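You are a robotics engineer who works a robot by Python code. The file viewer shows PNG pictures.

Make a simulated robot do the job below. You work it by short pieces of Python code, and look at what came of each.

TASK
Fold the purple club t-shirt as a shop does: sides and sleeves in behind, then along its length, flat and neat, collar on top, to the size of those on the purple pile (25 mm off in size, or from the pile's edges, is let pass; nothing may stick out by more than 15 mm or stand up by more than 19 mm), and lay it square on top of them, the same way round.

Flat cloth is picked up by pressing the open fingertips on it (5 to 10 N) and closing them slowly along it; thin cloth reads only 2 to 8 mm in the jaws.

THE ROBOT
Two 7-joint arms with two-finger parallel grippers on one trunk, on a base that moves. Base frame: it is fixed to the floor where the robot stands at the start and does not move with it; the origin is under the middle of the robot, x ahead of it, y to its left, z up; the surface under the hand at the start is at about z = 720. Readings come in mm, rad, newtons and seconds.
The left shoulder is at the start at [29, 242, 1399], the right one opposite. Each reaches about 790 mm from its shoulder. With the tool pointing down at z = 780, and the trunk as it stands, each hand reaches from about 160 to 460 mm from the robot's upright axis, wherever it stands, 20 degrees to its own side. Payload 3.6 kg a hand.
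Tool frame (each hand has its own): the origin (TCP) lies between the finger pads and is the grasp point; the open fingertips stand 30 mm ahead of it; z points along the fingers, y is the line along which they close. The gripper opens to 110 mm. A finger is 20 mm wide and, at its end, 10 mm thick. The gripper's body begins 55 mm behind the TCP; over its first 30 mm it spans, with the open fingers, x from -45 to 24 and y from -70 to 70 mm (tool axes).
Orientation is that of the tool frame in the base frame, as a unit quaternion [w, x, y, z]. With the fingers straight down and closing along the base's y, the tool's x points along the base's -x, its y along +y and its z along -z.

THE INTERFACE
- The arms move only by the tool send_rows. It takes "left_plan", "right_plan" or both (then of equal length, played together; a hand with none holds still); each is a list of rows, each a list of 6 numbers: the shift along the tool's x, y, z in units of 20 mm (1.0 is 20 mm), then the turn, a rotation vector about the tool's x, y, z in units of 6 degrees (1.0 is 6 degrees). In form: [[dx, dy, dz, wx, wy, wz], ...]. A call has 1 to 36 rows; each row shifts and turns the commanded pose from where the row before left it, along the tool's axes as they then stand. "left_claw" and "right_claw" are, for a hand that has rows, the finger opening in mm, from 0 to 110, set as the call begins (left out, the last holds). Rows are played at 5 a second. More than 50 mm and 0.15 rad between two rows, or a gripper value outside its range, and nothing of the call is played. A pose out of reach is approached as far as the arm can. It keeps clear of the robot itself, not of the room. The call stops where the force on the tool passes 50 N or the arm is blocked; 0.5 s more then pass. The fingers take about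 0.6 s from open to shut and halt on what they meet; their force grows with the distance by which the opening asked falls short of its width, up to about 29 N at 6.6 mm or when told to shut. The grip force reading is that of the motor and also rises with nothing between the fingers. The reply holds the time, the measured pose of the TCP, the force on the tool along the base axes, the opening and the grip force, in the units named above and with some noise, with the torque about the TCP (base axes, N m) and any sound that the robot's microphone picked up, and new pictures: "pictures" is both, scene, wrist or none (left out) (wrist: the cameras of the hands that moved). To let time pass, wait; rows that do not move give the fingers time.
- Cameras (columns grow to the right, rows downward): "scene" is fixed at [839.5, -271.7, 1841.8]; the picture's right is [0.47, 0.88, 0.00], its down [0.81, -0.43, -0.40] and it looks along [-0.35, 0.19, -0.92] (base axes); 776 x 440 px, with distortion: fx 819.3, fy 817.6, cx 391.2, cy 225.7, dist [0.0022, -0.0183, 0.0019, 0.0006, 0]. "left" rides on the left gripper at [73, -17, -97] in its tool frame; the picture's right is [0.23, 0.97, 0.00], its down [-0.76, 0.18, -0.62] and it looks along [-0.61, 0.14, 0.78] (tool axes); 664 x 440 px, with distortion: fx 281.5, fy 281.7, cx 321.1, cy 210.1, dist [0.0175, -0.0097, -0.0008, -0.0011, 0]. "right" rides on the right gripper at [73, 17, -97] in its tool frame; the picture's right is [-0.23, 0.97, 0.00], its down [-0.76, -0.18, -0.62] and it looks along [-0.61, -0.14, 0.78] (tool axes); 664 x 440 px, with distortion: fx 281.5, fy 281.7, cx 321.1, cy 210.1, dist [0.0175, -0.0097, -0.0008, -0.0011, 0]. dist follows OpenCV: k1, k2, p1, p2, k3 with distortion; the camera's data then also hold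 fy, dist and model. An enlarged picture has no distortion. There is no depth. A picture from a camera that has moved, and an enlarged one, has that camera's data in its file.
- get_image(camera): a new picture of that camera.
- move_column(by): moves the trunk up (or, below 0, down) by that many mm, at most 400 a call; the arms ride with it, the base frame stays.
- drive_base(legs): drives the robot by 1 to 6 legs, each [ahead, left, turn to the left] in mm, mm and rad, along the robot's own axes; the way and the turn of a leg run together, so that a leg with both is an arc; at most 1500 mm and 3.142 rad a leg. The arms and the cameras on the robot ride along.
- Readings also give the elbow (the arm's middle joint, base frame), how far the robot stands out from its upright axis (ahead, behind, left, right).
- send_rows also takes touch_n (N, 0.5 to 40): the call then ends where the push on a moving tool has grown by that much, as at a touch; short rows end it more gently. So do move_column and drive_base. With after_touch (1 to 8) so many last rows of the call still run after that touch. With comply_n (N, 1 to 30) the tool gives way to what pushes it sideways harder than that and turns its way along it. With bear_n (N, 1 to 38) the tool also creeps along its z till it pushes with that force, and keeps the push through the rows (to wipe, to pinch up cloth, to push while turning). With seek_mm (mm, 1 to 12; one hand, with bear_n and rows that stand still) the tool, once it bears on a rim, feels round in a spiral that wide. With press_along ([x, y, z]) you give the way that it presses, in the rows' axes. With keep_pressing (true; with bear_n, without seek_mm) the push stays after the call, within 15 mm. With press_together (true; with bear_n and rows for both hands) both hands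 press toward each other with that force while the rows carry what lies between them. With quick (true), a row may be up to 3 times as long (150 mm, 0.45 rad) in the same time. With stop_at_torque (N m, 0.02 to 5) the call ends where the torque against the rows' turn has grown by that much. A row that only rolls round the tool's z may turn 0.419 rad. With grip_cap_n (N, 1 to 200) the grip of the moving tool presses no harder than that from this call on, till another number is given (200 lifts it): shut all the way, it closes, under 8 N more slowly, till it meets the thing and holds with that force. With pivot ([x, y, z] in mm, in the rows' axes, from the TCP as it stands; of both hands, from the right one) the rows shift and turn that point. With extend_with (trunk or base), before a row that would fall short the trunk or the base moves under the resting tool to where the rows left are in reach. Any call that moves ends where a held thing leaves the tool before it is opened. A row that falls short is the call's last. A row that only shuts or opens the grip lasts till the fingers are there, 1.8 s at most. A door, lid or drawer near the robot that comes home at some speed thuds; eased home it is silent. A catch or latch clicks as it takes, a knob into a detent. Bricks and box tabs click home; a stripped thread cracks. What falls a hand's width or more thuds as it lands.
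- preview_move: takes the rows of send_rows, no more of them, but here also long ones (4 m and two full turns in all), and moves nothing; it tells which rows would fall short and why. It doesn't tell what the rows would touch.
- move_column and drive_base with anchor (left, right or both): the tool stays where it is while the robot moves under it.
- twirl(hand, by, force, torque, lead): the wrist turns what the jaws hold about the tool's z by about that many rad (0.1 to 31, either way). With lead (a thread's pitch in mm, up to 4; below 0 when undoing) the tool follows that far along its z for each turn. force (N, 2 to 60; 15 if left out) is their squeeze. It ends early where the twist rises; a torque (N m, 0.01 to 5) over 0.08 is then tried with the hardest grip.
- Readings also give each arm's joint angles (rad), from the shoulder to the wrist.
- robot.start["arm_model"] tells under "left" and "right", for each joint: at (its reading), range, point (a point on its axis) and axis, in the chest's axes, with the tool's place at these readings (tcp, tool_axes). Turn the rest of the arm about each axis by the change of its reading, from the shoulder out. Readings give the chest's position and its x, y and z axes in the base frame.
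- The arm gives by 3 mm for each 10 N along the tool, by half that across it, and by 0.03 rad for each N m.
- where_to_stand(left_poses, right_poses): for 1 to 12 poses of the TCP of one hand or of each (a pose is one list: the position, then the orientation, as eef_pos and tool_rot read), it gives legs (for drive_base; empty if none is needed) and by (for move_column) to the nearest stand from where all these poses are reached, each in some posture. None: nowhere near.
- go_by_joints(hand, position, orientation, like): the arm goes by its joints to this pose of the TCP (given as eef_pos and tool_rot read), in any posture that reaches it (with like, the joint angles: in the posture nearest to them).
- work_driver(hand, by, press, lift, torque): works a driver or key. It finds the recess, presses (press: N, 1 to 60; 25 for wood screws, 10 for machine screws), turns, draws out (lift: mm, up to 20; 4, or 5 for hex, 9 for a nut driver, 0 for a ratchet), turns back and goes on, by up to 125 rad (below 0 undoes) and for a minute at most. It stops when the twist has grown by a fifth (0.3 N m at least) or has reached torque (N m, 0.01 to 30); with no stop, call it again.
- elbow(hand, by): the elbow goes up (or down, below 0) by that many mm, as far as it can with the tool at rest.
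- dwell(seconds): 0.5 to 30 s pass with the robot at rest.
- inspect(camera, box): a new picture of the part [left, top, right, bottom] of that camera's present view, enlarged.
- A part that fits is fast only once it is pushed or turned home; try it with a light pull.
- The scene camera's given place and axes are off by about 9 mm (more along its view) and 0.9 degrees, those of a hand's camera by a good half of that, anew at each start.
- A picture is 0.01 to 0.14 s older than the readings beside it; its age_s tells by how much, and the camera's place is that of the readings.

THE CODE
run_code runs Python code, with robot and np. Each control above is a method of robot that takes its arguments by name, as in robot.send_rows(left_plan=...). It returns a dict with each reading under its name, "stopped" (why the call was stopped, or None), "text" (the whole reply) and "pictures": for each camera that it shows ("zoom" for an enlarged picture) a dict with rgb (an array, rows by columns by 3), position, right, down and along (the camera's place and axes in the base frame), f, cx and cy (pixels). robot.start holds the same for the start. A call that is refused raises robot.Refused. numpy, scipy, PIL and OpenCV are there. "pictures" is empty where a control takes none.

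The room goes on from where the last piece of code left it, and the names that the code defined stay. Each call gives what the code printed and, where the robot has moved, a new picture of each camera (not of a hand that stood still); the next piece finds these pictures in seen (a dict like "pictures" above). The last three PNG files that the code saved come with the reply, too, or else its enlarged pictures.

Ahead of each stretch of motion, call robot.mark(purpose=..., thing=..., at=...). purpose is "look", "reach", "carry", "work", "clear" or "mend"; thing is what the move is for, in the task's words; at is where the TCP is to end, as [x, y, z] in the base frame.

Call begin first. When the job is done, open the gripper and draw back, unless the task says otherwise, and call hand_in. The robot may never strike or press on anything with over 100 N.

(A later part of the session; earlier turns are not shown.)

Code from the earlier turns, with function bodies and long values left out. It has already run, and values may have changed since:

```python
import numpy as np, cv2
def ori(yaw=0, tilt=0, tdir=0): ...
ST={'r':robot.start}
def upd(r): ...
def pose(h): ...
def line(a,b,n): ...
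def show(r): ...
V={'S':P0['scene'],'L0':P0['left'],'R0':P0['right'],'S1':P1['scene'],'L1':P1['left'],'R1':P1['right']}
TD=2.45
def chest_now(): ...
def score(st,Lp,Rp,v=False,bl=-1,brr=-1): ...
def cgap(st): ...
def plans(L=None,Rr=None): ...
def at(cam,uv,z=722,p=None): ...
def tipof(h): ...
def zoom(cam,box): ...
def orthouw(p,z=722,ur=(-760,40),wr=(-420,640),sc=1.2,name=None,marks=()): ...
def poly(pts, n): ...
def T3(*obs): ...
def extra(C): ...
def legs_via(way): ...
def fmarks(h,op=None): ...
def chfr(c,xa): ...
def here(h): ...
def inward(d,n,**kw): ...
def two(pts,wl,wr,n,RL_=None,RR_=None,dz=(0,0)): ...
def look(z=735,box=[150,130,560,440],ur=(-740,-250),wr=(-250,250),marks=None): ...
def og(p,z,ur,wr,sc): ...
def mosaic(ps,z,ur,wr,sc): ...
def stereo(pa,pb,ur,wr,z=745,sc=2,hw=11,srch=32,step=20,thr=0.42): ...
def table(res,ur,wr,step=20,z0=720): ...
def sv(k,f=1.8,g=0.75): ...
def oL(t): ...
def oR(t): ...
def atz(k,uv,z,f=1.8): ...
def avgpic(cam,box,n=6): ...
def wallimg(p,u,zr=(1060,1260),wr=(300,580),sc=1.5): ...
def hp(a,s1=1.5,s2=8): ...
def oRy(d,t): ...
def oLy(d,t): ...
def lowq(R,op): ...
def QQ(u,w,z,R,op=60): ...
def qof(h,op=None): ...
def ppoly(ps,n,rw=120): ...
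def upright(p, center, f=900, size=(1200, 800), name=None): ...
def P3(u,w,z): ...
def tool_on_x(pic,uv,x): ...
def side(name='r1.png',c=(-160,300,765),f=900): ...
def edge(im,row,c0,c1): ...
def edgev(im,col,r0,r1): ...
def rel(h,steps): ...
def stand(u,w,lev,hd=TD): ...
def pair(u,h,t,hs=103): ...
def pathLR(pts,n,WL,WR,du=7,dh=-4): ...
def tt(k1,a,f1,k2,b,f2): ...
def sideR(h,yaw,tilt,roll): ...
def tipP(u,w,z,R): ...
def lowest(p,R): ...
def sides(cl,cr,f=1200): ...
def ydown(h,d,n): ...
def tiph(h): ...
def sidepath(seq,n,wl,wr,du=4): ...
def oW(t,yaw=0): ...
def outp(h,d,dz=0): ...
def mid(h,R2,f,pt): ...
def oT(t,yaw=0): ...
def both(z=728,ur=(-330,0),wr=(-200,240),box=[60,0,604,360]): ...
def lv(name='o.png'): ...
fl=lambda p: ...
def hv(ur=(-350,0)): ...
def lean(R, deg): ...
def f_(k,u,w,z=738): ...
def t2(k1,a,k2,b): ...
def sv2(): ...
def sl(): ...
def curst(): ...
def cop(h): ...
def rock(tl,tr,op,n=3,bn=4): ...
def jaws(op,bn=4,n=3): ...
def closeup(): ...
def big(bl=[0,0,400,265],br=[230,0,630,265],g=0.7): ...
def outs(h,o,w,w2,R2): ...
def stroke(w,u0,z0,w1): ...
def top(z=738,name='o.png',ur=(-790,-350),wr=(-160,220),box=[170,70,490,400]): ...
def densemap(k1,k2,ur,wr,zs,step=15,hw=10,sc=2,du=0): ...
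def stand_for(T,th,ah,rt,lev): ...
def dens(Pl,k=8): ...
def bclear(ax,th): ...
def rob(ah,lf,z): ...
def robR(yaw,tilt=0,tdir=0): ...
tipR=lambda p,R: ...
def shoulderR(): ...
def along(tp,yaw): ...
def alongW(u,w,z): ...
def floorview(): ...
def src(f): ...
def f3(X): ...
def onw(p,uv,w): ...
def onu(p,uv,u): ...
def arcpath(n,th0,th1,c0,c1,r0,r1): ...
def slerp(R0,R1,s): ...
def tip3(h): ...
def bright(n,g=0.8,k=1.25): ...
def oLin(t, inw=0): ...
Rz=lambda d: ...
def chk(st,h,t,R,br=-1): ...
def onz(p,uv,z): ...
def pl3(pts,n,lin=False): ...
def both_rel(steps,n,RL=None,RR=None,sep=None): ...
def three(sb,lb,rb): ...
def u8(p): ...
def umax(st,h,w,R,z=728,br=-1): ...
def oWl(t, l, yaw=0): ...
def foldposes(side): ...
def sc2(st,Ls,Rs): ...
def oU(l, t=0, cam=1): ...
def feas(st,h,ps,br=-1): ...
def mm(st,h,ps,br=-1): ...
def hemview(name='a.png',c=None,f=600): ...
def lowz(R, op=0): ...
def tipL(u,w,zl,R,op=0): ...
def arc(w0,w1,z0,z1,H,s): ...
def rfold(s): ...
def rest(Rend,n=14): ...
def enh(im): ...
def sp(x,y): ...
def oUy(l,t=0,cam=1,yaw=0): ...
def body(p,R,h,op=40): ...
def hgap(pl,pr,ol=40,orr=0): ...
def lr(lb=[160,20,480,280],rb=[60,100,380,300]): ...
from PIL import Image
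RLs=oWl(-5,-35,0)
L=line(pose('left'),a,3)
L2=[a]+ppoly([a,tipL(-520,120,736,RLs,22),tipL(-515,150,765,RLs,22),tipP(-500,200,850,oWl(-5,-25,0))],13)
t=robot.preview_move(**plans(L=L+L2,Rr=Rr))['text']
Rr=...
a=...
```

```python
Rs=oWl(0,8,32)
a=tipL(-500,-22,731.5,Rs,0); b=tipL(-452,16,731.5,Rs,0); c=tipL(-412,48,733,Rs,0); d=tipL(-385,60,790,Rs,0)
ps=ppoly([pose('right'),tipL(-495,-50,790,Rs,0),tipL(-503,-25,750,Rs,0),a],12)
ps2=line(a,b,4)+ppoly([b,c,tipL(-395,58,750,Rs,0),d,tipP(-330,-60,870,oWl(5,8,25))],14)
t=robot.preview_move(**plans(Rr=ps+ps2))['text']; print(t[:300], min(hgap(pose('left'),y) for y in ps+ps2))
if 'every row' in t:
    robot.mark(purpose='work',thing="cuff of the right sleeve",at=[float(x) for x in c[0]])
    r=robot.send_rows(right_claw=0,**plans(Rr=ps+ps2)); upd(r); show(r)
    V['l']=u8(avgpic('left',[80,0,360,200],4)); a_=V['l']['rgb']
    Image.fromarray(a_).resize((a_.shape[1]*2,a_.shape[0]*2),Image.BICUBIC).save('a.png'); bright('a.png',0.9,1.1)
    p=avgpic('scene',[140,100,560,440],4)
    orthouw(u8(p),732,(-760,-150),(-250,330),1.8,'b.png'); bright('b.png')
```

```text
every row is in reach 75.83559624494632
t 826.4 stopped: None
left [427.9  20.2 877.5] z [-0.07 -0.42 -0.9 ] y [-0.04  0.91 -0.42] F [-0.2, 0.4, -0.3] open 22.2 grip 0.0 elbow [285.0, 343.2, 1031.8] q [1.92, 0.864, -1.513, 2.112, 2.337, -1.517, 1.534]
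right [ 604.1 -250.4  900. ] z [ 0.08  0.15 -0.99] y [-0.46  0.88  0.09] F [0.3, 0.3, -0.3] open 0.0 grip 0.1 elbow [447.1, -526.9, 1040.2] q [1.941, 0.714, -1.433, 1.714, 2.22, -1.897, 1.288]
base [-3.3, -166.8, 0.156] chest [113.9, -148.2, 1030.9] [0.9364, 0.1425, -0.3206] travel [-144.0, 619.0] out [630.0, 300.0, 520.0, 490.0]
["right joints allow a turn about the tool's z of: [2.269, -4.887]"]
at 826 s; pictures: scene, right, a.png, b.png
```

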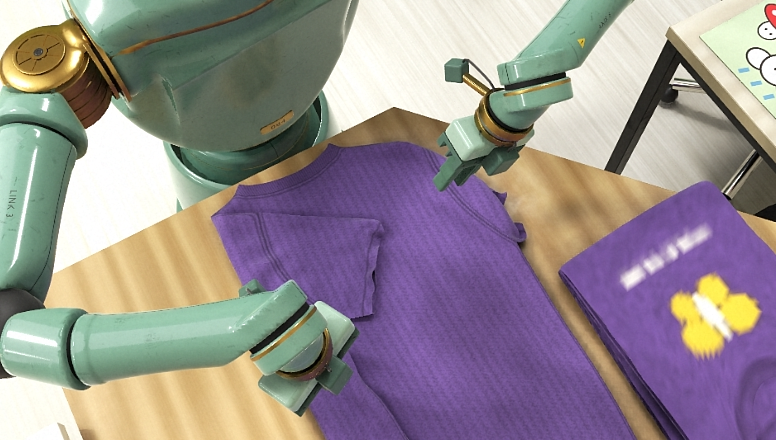

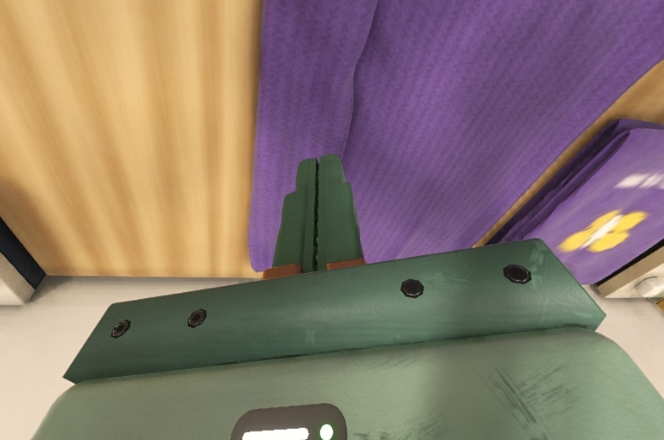

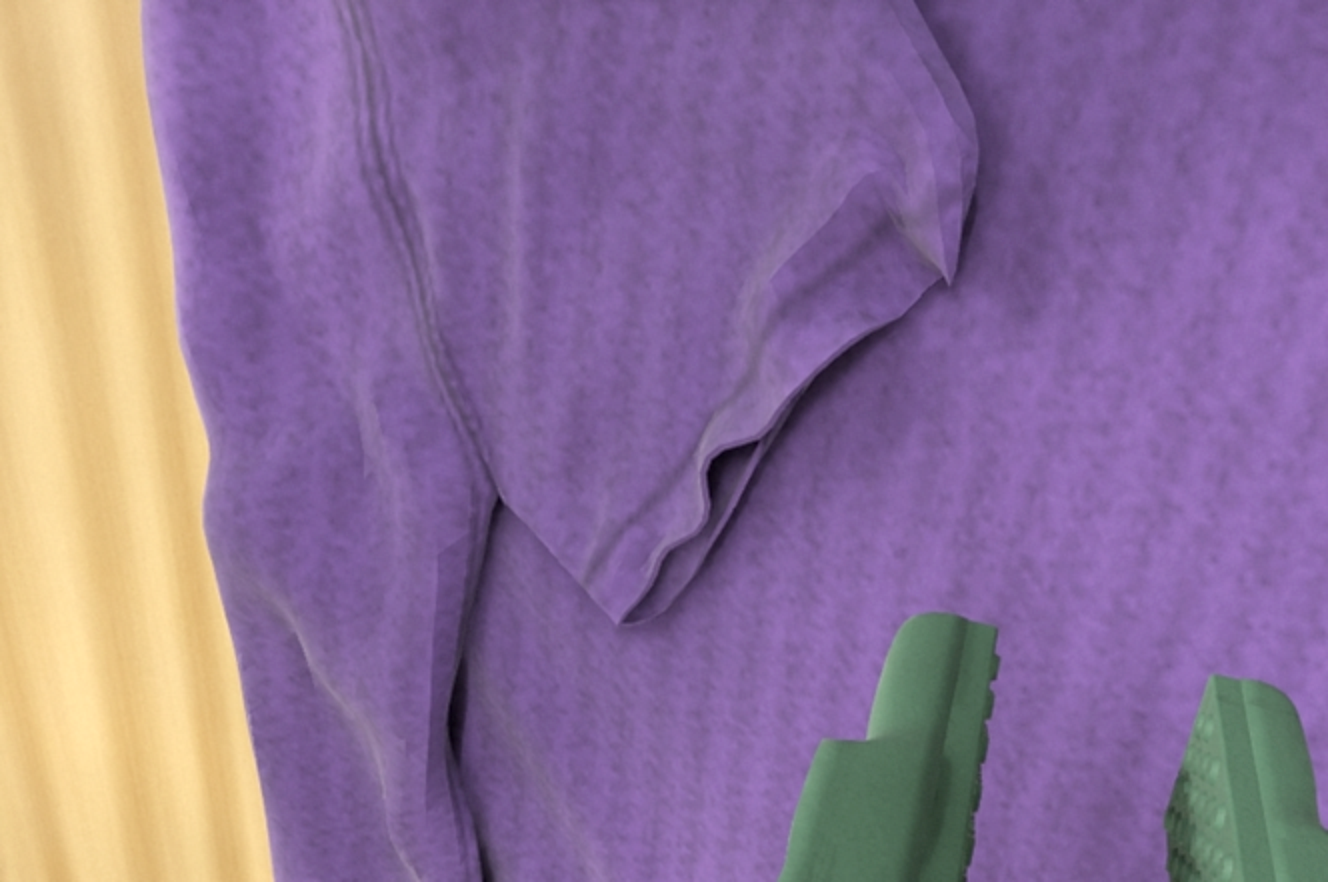

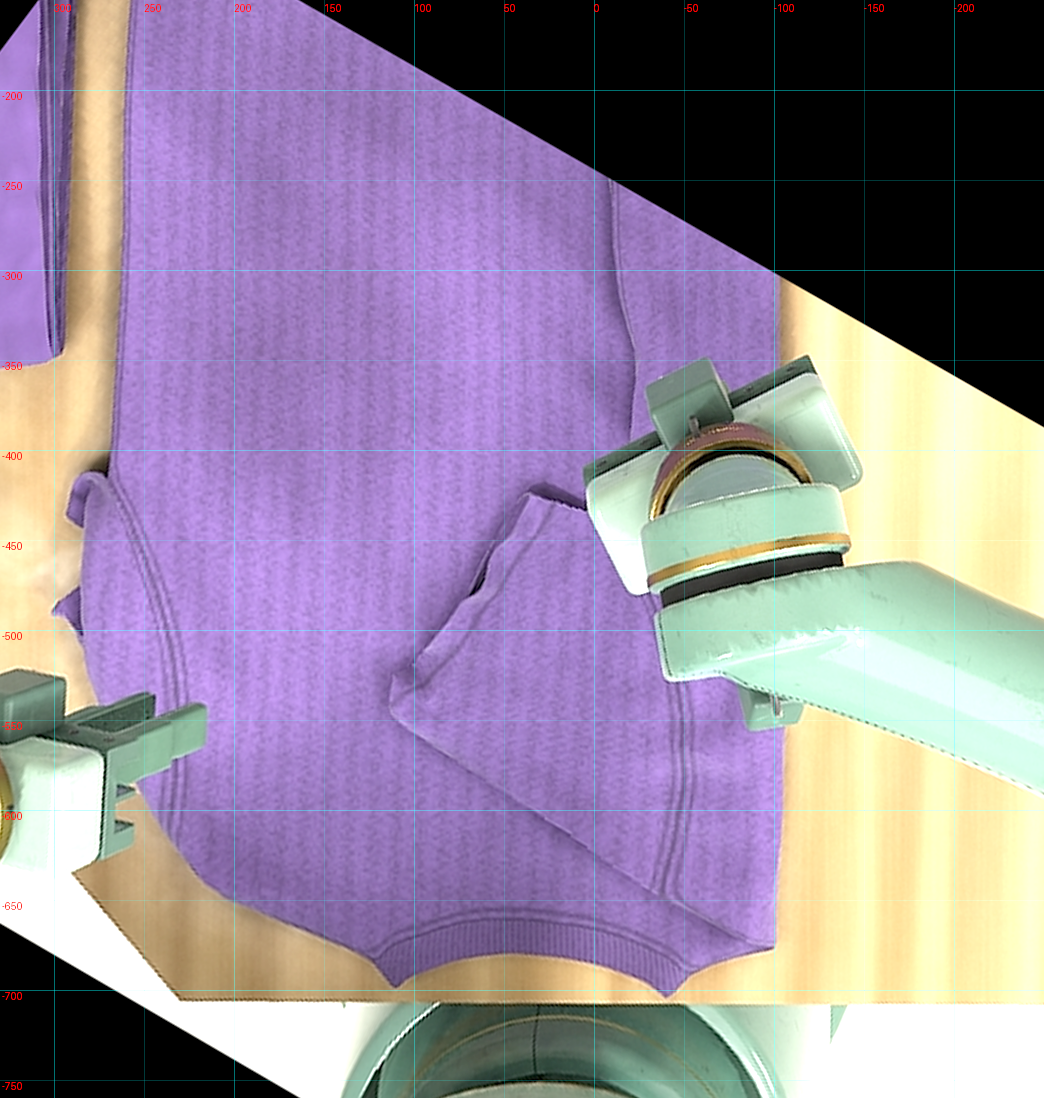

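```python
def leftfold(tilt=34,ly=20,le=-12,re=22,te=30,n=5):
    R0=ori(TD+0,tilt,TD+0); R1=oWl(te,re,0); L0=oWl(-5,0,ly); L1=oWl(-5,le,0)
    Lp=[];Rp=[]
    for s in np.linspace(0,1,n):
        w,z=arc(247,125,724,738,65,s); Rp.append(tipL(-38,w,z,slerp(R0,R1,s)))
        w,z=arc(262,112,724,740,75,s); Lp.append(tipL(-555,w,z,slerp(L0,L1,s)))
    return Lp,Rp
import time; t0=time.time()
res=[]
Lp,Rp=leftfold(n=3)
for hd in (20,28,35,42,50):
    for w in (40,80,120,160,200):
        for u in (-935,-920):
            st=stand(u,w,-369,hd)
            g=cgap(st)
            if g<8: continue
            res.append((round(score(st,Lp,Rp),2),u,w,hd,round(g)))
res.sort(reverse=True); print(res[:15],time.time()-t0, cgap(curst()))
```

```text
[(0.18, -920, 120, 35, 44), (0.07, -920, 80, 42, 45), (0.06, -920, 160, 28, 44), (0.05, -920, 40, 42, 44), (-9, -920, 200, 50, 47), (-9, -920, 200, 42, 46), (-9, -920, 200, 35, 45), (-9, -920, 200, 28, 44), (-9, -920, 200, 20, 44), (-9, -920, 160, 50, 46), (-9, -920, 160, 42, 45), (-9, -920, 160, 35, 45), (-9, -920, 160, 20, 43), (-9, -920, 120, 50, 46), (-9, -920, 120, 42, 45)] 0.3477632999420166 58.147428146160564
at 826 s; pictures: none, as the robot has not moved
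```

```python
res=[]
for tilt,te,re in ((34,30,22),(40,36,22)):
  for ly,le in ((20,-12),(20,-25)):
    Lp,Rp=leftfold(tilt,ly,le,re,te,n=3)
    for hd in (20,26,32,38,44):
        for w in (60,80,100,120,140,160):
            for u in (-930,-920,-910,-900):
                st=stand(u,w,-369,hd)
                res.append((round(score(st,Lp,Rp),2),u,w,hd,round(cgap(st)),tilt,le))
res.sort(reverse=True); print(res[:25])
b=res[0]; Lp,Rp=leftfold(b[5],20,b[6],22,b[5]-4,n=5); score(stand(b[1],b[2],-369,b[3]),Lp,Rp,v=True)
print(ST['r']['text'][:1500])
```

```text
[(0.94, -900, 120, 32, 24, 40, -25), (0.92, -900, 80, 38, 24, 40, -25), (0.87, -910, 80, 38, 34, 40, -25), (0.85, -900, 60, 38, 24, 40, -25), (0.82, -900, 160, 26, 24, 40, -25), (0.77, -900, 80, 38, 24, 34, -25), (0.76, -910, 120, 32, 34, 40, -25), (0.74, -900, 140, 32, 24, 40, -25), (0.74, -900, 140, 32, 24, 34, -25), (0.72, -900, 100, 38, 24, 40, -25), (0.72, -900, 100, 38, 24, 34, -25), (0.72, -900, 100, 32, 24, 40, -25), (0.7, -910, 140, 32, 34, 40, -25), (0.68, -910, 100, 38, 34, 40, -25), (0.68, -910, 100, 38, 34, 34, -25), (0.67, -900, 60, 44, 25, 40, -25), (0.67, -900, 60, 44, 25, 34, -25), (0.67, -920, 140, 32, 44, 40, -25), (0.65, -900, 100, 32, 24, 40, -12), (0.65, -900, 60, 38, 24, 40, -12), (0.64, -920, 80, 38, 44, 40, -25), (0.63, -920, 100, 38, 44, 40, -25), (0.62, -910, 140, 32, 34, 34, -25), (0.62, -910, 60, 44, 35, 40, -25), (0.62, -910, 60, 44, 35, 34, -25)]
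  L ext 400 [ 1.8  0.  -1.8  1.9  2.  -1.7  2.2] [ 288.  334. 1002.] | R ext 572 [ 1.9  0.4 -2.1  0.8  1.4 -1.   1.6] [ 570. -140. 1001.] | arms 258 trunk 292
  L ext 389 [ 1.8  0.1 -1.6  1.9  2.2 -1.8  2.2] [283. 341. 994.] | R ext 549 [ 1.8  0.6 -1.7  1.   1.3 -1.2  1.6] [ 580. -197.  998.] | arms 283 trunk 278
  L ext 398 [ 1.8 -0.  -1.5  1.9  2.2 -1.7  2.1] [ 297.  316. 1004.] | R ext 526 [ 1.8  0.8 -1.6  1.2  1.3 -1.2  1.5] [ 580. -256. 1000.] | arms 267 trunk 267
  L ext 413 [ 1.8 -0.1 -1.6  1.8  2.  -1.6  2. ] [307. 288. 988.] | R ext 514 [ 1.8  0.9 -1.7  1.3  1.4 -1.   1.5] [ 572. -302. 1004.] | arms 249 trunk 264
  L ext 423 [ 1.6 -0.1 -1.6  1.8  1.9 -1.4  1.7] [297. 285. 937.] | R ext 518 [ 1.8  0.9 -1.8  1.3  1.4 -0.7  1.4] [ 568. -315.  999.] | arms 268 trunk 277
t: 826.4
left_eef_pos: [427.9, 20.2, 877.5]
left_tool_rot: [-0.041, -0.013, 0.975, -0.216]
left_wrist_force: [-0.2, 0.4, -0.3]
left_ft_torque: [-0.07, -0.02, 0.01]
left_opening: 22.2
left_grip_force: 0.0
left_joint angles: [1.92, 0.864, -1.513, 2.112, 2.337, -1.517, 1.534]
left_elbow: [285.0, 343.2, 1031.8]
right_eef_pos: [604.1, -250.4, 900.0]
right_tool_rot: [0.058, -0.236, 0.968, 0.062]
right_wrist_force: [0.3, 0.3, -0.3]
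right_ft_torque: [-0.03, 0.02, 0.01]
right_opening: 0.0
right_grip_force: 0.1
right_joint angles: [1.941, 0.714, -1.433, 1.714, 2.22, -1.897, 1.288]
right_elbow: [447.1, -526.9, 1040.2]
right joints allow a turn about the tool's z of: [2.269, -4.887]
trunk travel left (down, up): [-144.0, 619.0]
robot x, y, heading: [-3.3, -166.8, 0.156]
stands out: [630.0, 300.0, 520.0, 490.0]
chest position: [113.9, -148.2, 1030.9]
chest axes: [[0.9364, 0.1425, -0.3206], [-0.1504, 0.9886, 0.0001], [0.3169, 0.0482, 0.9472]]
at 826 s; pictures: none, as the robot has not moved
```

```python
S3=stand(-915,88,-369,37.5)
Lp,Rp=leftfold(38,20,-25,22,34,n=5); print(score(S3,Lp,Rp,v=True),cgap(S3))
legs=legs_via([S3[:3]]); print(legs)
robot.mark(purpose='reach',thing="left side of the purple t-shirt",at=[float(x) for x in Rp[0][0]])
r=robot.drive_base(legs=legs); upd(r); show(r); print(tip3('left'),tip3('right'),curst(),cgap(curst()))
```

```text
L ext 430 [ 1.7 -0.  -1.7  1.8  2.1 -1.9  2.1] [235. 313. 968.] | R ext 582 [ 1.9  0.4 -2.1  0.7  1.6 -1.   1.5] [ 562. -129. 1001.] | arms 253 trunk 314
  L ext 419 [ 1.8  0.  -1.6  1.8  2.2 -1.8  2. ] [ 236.  319. 1000.] | R ext 560 [ 1.8  0.6 -1.6  1.   1.4 -1.2  1.5] [ 577. -191.  996.] | arms 284 trunk 304
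  L ext 425 [ 1.8 -0.1 -1.5  1.8  2.2 -1.7  1.9] [ 250.  296. 1010.] | R ext 536 [ 1.8  0.8 -1.5  1.1  1.4 -1.2  1.5] [ 579. -252.  998.] | arms 271 trunk 290
  L ext 437 [ 1.8 -0.2 -1.6  1.7  2.1 -1.6  1.8] [260. 271. 993.] | R ext 523 [ 1.8  1.  -1.6  1.2  1.4 -1.   1.4] [ 573. -299. 1001.] | arms 255 trunk 282
  L ext 447 [ 1.6 -0.2 -1.6  1.7  2.  -1.5  1.6] [253. 266. 943.] | R ext 527 [ 1.8  1.  -1.8  1.2  1.5 -0.7  1.3] [ 569. -313.  996.] | arms 274 trunk 294
0.7053933192019144 39.18662498980328
chest gaps [55, 52, 50, 48, 46, 44, 42, 41, 40, 39]
[[35.521373876997046, 33.91454339677253, 0.4984984694978736]]
t 828.4 stopped: None
left [306.6 246.8 877.2] z [ 0.14 -0.41 -0.9 ] y [-0.47  0.78 -0.42] F [-0.4, 0.4, -0.2] open 22.2 grip 0.0 elbow [27.3, 462.1, 1032.1] q [1.92, 0.864, -1.513, 2.112, 2.337, -1.517, 1.534]
right [590.2  94.3 900.1] z [ 0.    0.17 -0.99] y [-0.83  0.55  0.09] F [0.0, 0.3, 0.0] open 0.0 grip 0.0 elbow [585.1, -223.9, 1040.0] q [1.943, 0.712, -1.435, 1.714, 2.22, -1.899, 1.29]
base [15.5, -120.1, 0.652] chest [111.0, -51.2, 1030.8] [0.7543, 0.573, -0.3205] travel [-144.0, 619.0] out [620.0, 330.0, 520.0, 490.0]
[-605.06636522  431.73748637  850.11585039] [-331.54649986  284.68857098  870.52917065] (15.5, -120.1, np.float64(37.35684824252968), -368.4000000000001) 39.57271504269576
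at 828 s; pictures: scene, right, left
```

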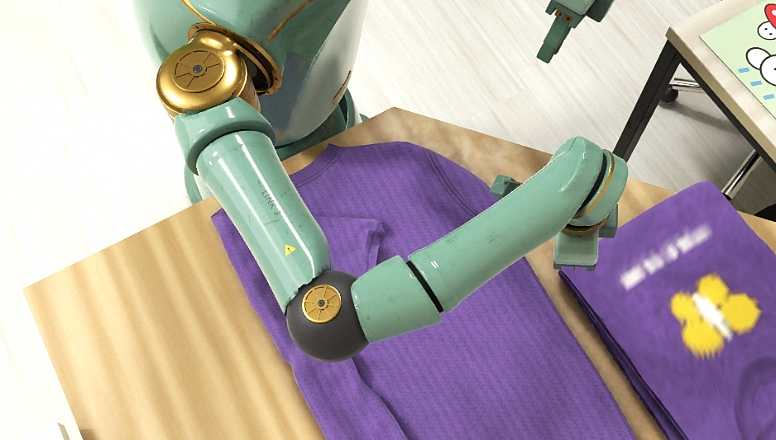

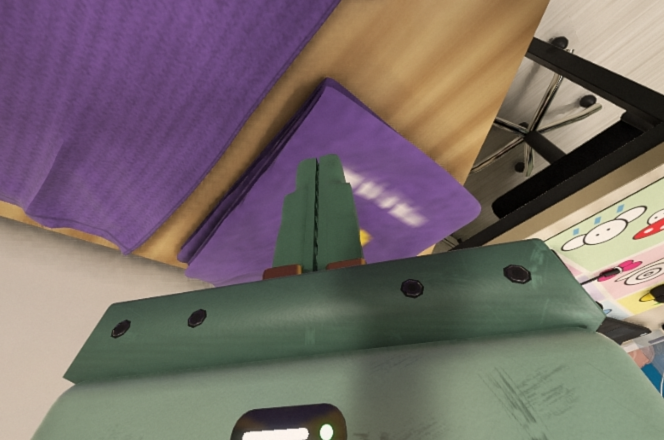

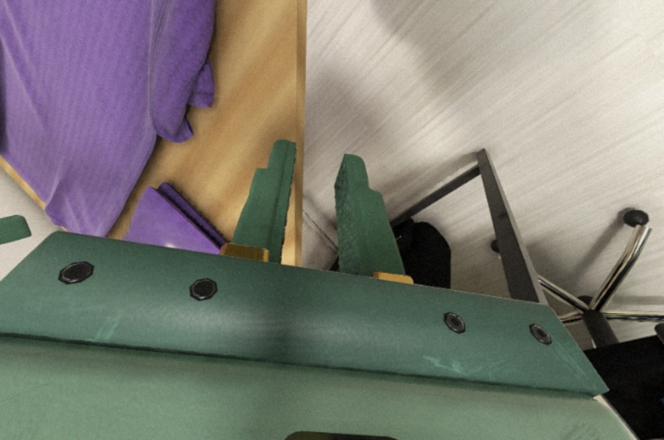

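```python
V['l']=u8(avgpic('left',[90,0,290,180],6)); a_=V['l']['rgb']
Image.fromarray(a_).resize((a_.shape[1]*2,a_.shape[0]*2),Image.BICUBIC).save('a.png'); bright('a.png',0.85,1.15)
V['r']=u8(avgpic('right',[0,130,260,300],6)); a_=V['r']['rgb']
Image.fromarray(a_).resize((a_.shape[1]*2,a_.shape[0]*2),Image.BICUBIC).save('b.png'); bright('b.png',0.8,1.2)
pr=u8(avgpic('right',[0,0,664,300],4))
orthouw(pr,726,(-420,30),(60,420),2.2,'c.png'); bright('c.png',0.85,1.15)
```

```text
at 828 s; pictures: a.png, b.png, c.png
```

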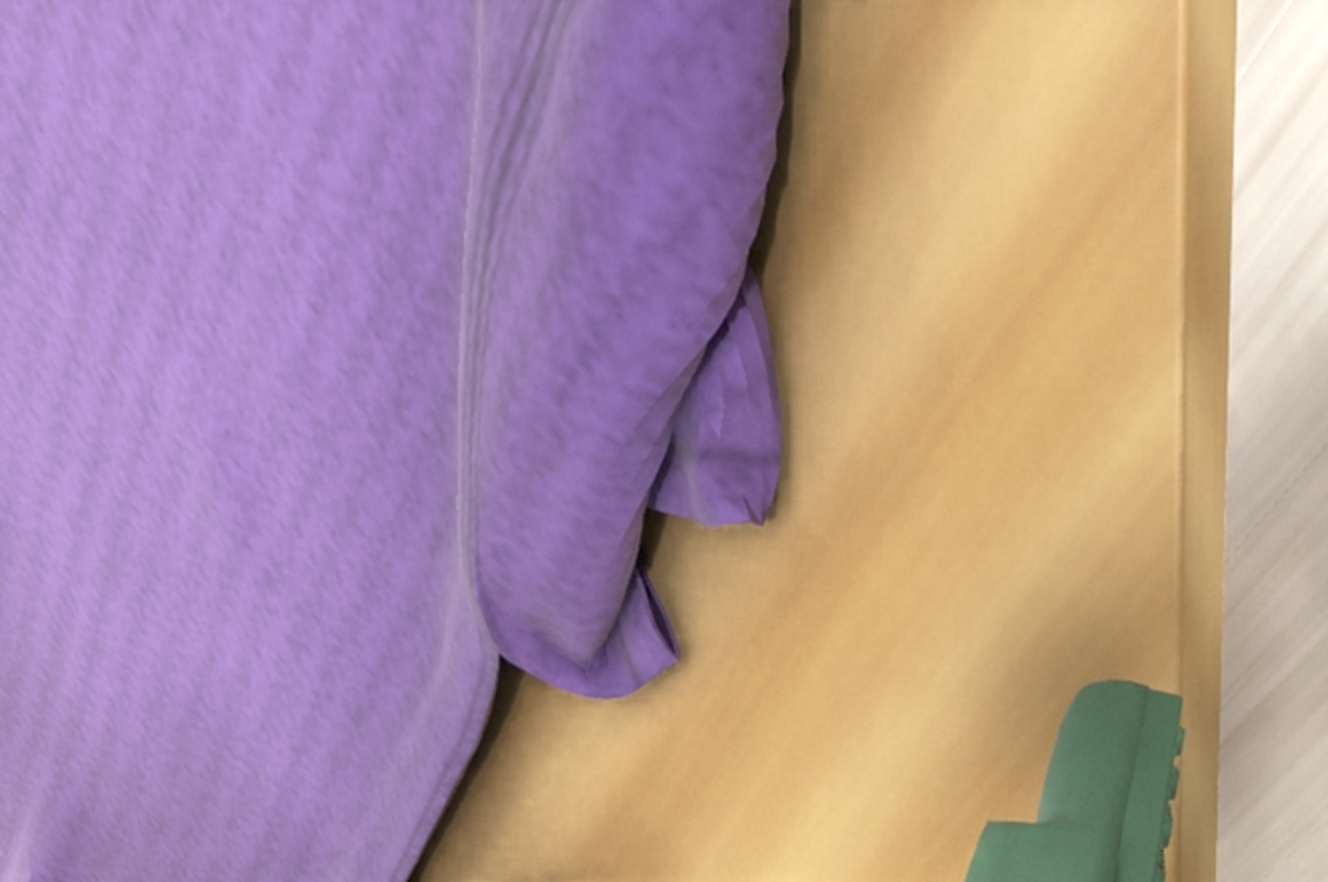

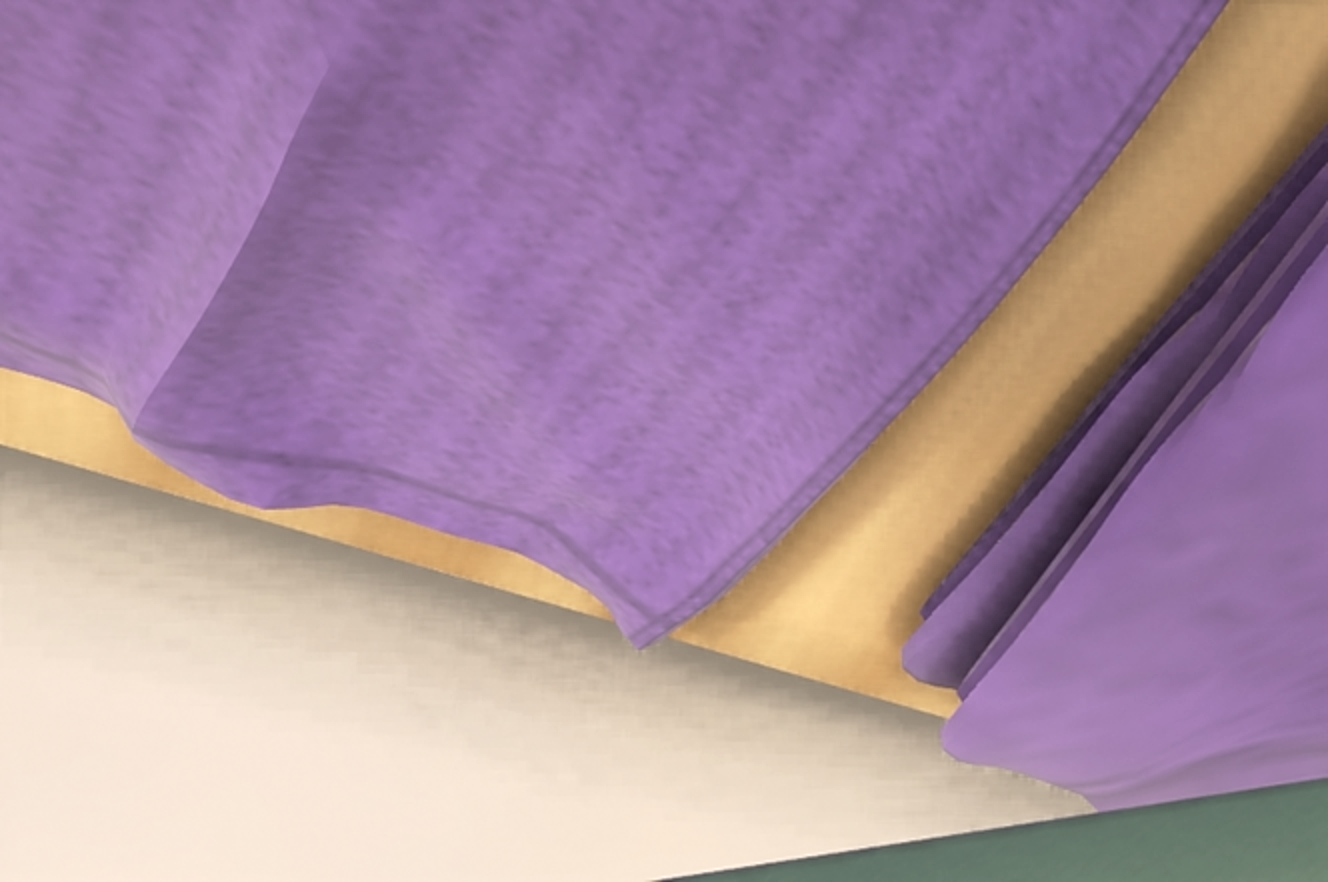

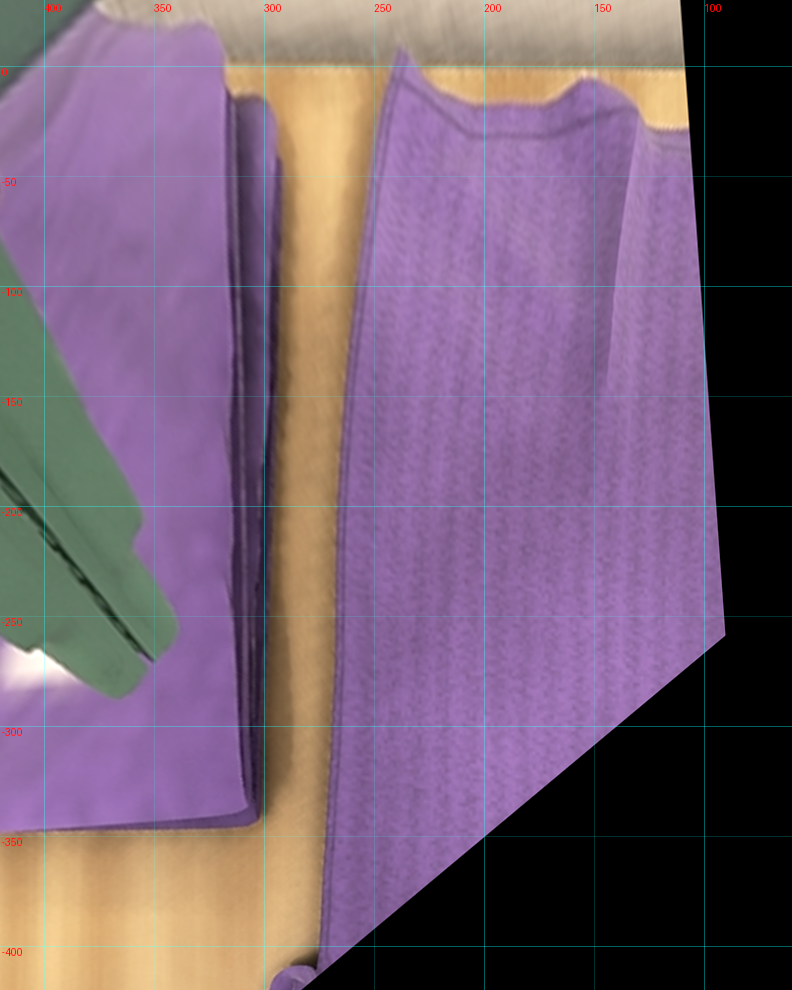

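```python
def lf2(te=38,re=22,le=-38,ly=-15,tl=-5):
    Rp=[tipL(-40,185,785,oWl(te,re*0.6,0)),tipL(-40,150,772,oWl(te,re,0)),tipL(-40,125,738,oWl(te,re,0))]
    Lp=[tipP(-510,190,935,oWl(tl,-20,0)),tipP(-512,70,850,oWl(tl,le*0.85,ly*0.6)),tipP(-515,-35,748,oWl(tl,le,ly))]
    return Lp,Rp
res=[];t0=time.time()
for te,re in ((36,22),(42,18)):
  for le,ly,tl in ((-35,-15,-5),(-42,-25,-5),(-35,-25,5)):
    Lp,Rp=lf2(te,re,le,ly,tl)
    for hd in (0,6,12,18,24,30):
        for w in (20,50,80,110,140,170,200):
            for u in (-925,-912,-900):
                st=stand(u,w,-369,hd)
                res.append((round(score(st,Lp,Rp),2),u,w,hd,round(cgap(st)),te,re,le,ly,tl))
res.sort(reverse=True); print(res[:20],time.time()-t0)
b=res[0]; Lp,Rp=lf2(*b[5:]); score(stand(b[1],b[2],-369,b[3]),Lp,Rp,v=True)
```

```text
[(0.95, -900, 20, 30, 23, 42, 18, -35, -25, 5), (0.91, -900, 20, 30, 23, 42, 18, -42, -25, -5), (0.88, -900, 20, 30, 23, 36, 22, -35, -25, 5), (0.88, -900, 20, 30, 23, 36, 22, -42, -25, -5), (0.87, -900, 80, 24, 23, 42, 18, -42, -25, -5), (0.87, -900, 80, 24, 23, 36, 22, -42, -25, -5), (0.84, -912, 20, 30, 35, 42, 18, -35, -25, 5), (0.84, -912, 20, 30, 35, 42, 18, -42, -25, -5), (0.83, -912, 80, 24, 35, 42, 18, -42, -25, -5), (0.81, -900, 110, 18, 23, 42, 18, -35, -25, 5), (0.81, -900, 110, 18, 23, 42, 18, -42, -25, -5), (0.81, -900, 20, 30, 23, 42, 18, -35, -15, -5), (0.81, -900, 20, 30, 23, 36, 22, -35, -15, -5), (0.8, -900, 50, 24, 23, 42, 18, -35, -15, -5), (0.8, -900, 50, 24, 23, 42, 18, -35, -25, 5), (0.8, -900, 50, 24, 23, 42, 18, -42, -25, -5), (0.78, -900, 110, 18, 23, 42, 18, -35, -15, -5), (0.76, -912, 20, 30, 35, 42, 18, -35, -15, -5), (0.73, -900, 80, 24, 23, 42, 18, -35, -25, 5), (0.73, -900, 80, 24, 23, 36, 22, -35, -25, 5)] 6.220904588699341
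  L ext 385 [ 1.7  0.2 -1.   2.   2.4 -2.2  2. ] [267. 285. 993.] | R ext 568 [ 1.8  0.4 -1.7  0.9  1.3 -1.1  1.6] [ 571. -255. 1004.] | arms 284 trunk 318
  L ext 382 [ 1.8  0.1 -1.4  2.   2.  -1.4  1.5] [ 291.  252. 1000.] | R ext 544 [ 1.8  0.5 -1.8  1.1  1.2 -0.9  1.7] [ 580. -311.  999.] | arms 253 trunk 287
  L ext 426 [ 1.5 -0.1 -1.6  1.8  1.6 -1.2  1.3] [306. 171. 910.] | R ext 541 [ 1.8  0.6 -1.9  1.1  1.2 -0.8  1.8] [ 581. -325.  997.] | arms 234 trunk 280
at 828 s; pictures: none, as the robot has not moved
```

```python
S4=stand(-912,80,-369,24)
for cam,yaw in ((-1,10),(-1,25),(1,0),(1,-20)):
    A=[tipP(-492,299,722,oUy(0,0,cam,yaw)),tipP(-505,395,750,oUy(-10,-4,cam,yaw)),tipP(-510,300,880,oUy(-15,-5,cam,yaw)),tipP(-510,190,935,oUy(-20,-5,cam,yaw))]
    B=[tipP(-510,190,935,oUy(-20,-5,cam,yaw)),tipP(-512,70,850,oUy(-32,-5,cam,yaw)),tipP(-515,-35,748,oUy(-38,-5,cam,yaw))]
    print(cam,yaw,feas(curst(),'left',A),'|',feas(S4,'left',B))
print(np.round(f3(onz(V['l'],(765/2,522/2),724)),1),np.round(f3(onz(V['l'],(650/2,510/2),724)),1),np.round(f3(onz(V['l'],(750/2,270/2),724)),1),np.round(f3(onz(V['l'],(678/2,660/2),724)),1))
```

```text
-1 10 0.40 0.67 0.39 0.30 | 0.34 0.46 0.21
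-1 25 0.40 0.67 0.39 0.30 | 0.34 0.46 0.21
1 0 0.22 0.40 0.22 0.20 | 0.31 0.27 0.12
1 -20 0.36 0.61 0.35 0.25 | 0.23 0.43 0.21
[-488.  303.  724.] [-467.  279.  724.] [-528.  275.  724.] [-442.  301.  724.]
at 828 s; pictures: none, as the robot has not moved
```

```python
RLg=oUy(0,0,-1,-5); RRg=ori(TD+0,36,TD+0)
L=ppoly([pose('left'),tipP(-540,370,830,slerp(pose('left')[1],RLg,0.55)),tipP(-490,304,768,RLg)],22)
Rr=ppoly([pose('right'),tipP(-200,255,850,slerp(pose('right')[1],RRg,0.55)),tipL(-62,238,778,RRg,38)],22)
pl=plans(L=L,Rr=Rr); print(np.abs(np.array(pl['left_plan'])).max(0),np.abs(np.array(pl['right_plan'])).max(0))
t=robot.preview_move(**pl)['text']; print(t[:400], lowest(*Rr[-1]), min(hgap(x,y) for x,y in zip(L,Rr)))
if 'every row' in t:
    robot.mark(purpose='reach',thing="left sleeve and left hem corner of the purple t-shirt",at=[float(x) for x in L[-1][0]])
    r=robot.send_rows(left_claw=36,right_claw=38,**pl); upd(r); show(r)
    V['l2']=u8(avgpic('left',[170,0,490,220],5)); a_=V['l2']['rgb']
    Image.fromarray(a_).resize((a_.shape[1]*2,a_.shape[0]*2),Image.BICUBIC).save('a.png'); bright('a.png',0.85,1.15)
    V['r2']=u8(avgpic('right',[120,0,540,280],5)); a_=V['r2']['rgb']
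    Image.fromarray(a_).resize((a_.shape[1]*2,a_.shape[0]*2),Image.BICUBIC).save('b.png'); bright('b.png',0.8,1.2)
    V['s']=u8(avgpic('scene',[440,150,570,270],5)); a_=V['s']['rgb']
    Image.fromarray(a_).resize((a_.shape[1]*2,a_.shape[0]*2),Image.BICUBIC).save('c.png'); bright('c.png',0.85,1.15)
```

```text
[0.4896307  0.27014151 0.44866375 0.18856659 0.22405846 1.13664272] [0.44983598 0.51061695 0.65007714 0.25464692 0.28664416 0.49450853]
every row is in reach [[-131.0, 308.0, 839.0], [-131.0, 168.0, 839.0]] 154.9908012454773
t 833.8 stopped: None
left [431.5 111.  797.5] z [ 0.  0. -1.] y [ 1.   -0.04  0.  ] F [-0.2, 0.3, -0.2] open 36.3 grip 0.1 elbow [234.8, 322.1, 959.1] q [1.676, 0.031, -1.452, 1.632, 2.065, -2.093, 0.024]
right [844.7  62.7 808.1] z [ 0.58  0.02 -0.81] y [-0.04  1.   -0.  ] F [0.1, -0.4, 0.0] open 38.1 grip 0.0 elbow [579.9, -185.9, 986.0] q [1.747, 0.586, -1.492, 1.049, 1.311, -1.461, 1.611]
base [15.5, -120.3, 0.652] chest [111.6, -51.5, 1030.6] [0.7545, 0.5723, -0.3211] travel [-144.0, 619.0] out [810.0, 330.0, 300.0, 450.0]
["left joints allow a turn about the tool's z of: [3.316, -3.84]", "right joints allow a turn about the tool's z of: [1.396, -4.538]"]
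at 834 s; pictures: scene, right, left, a.png, b.png, c.png
```

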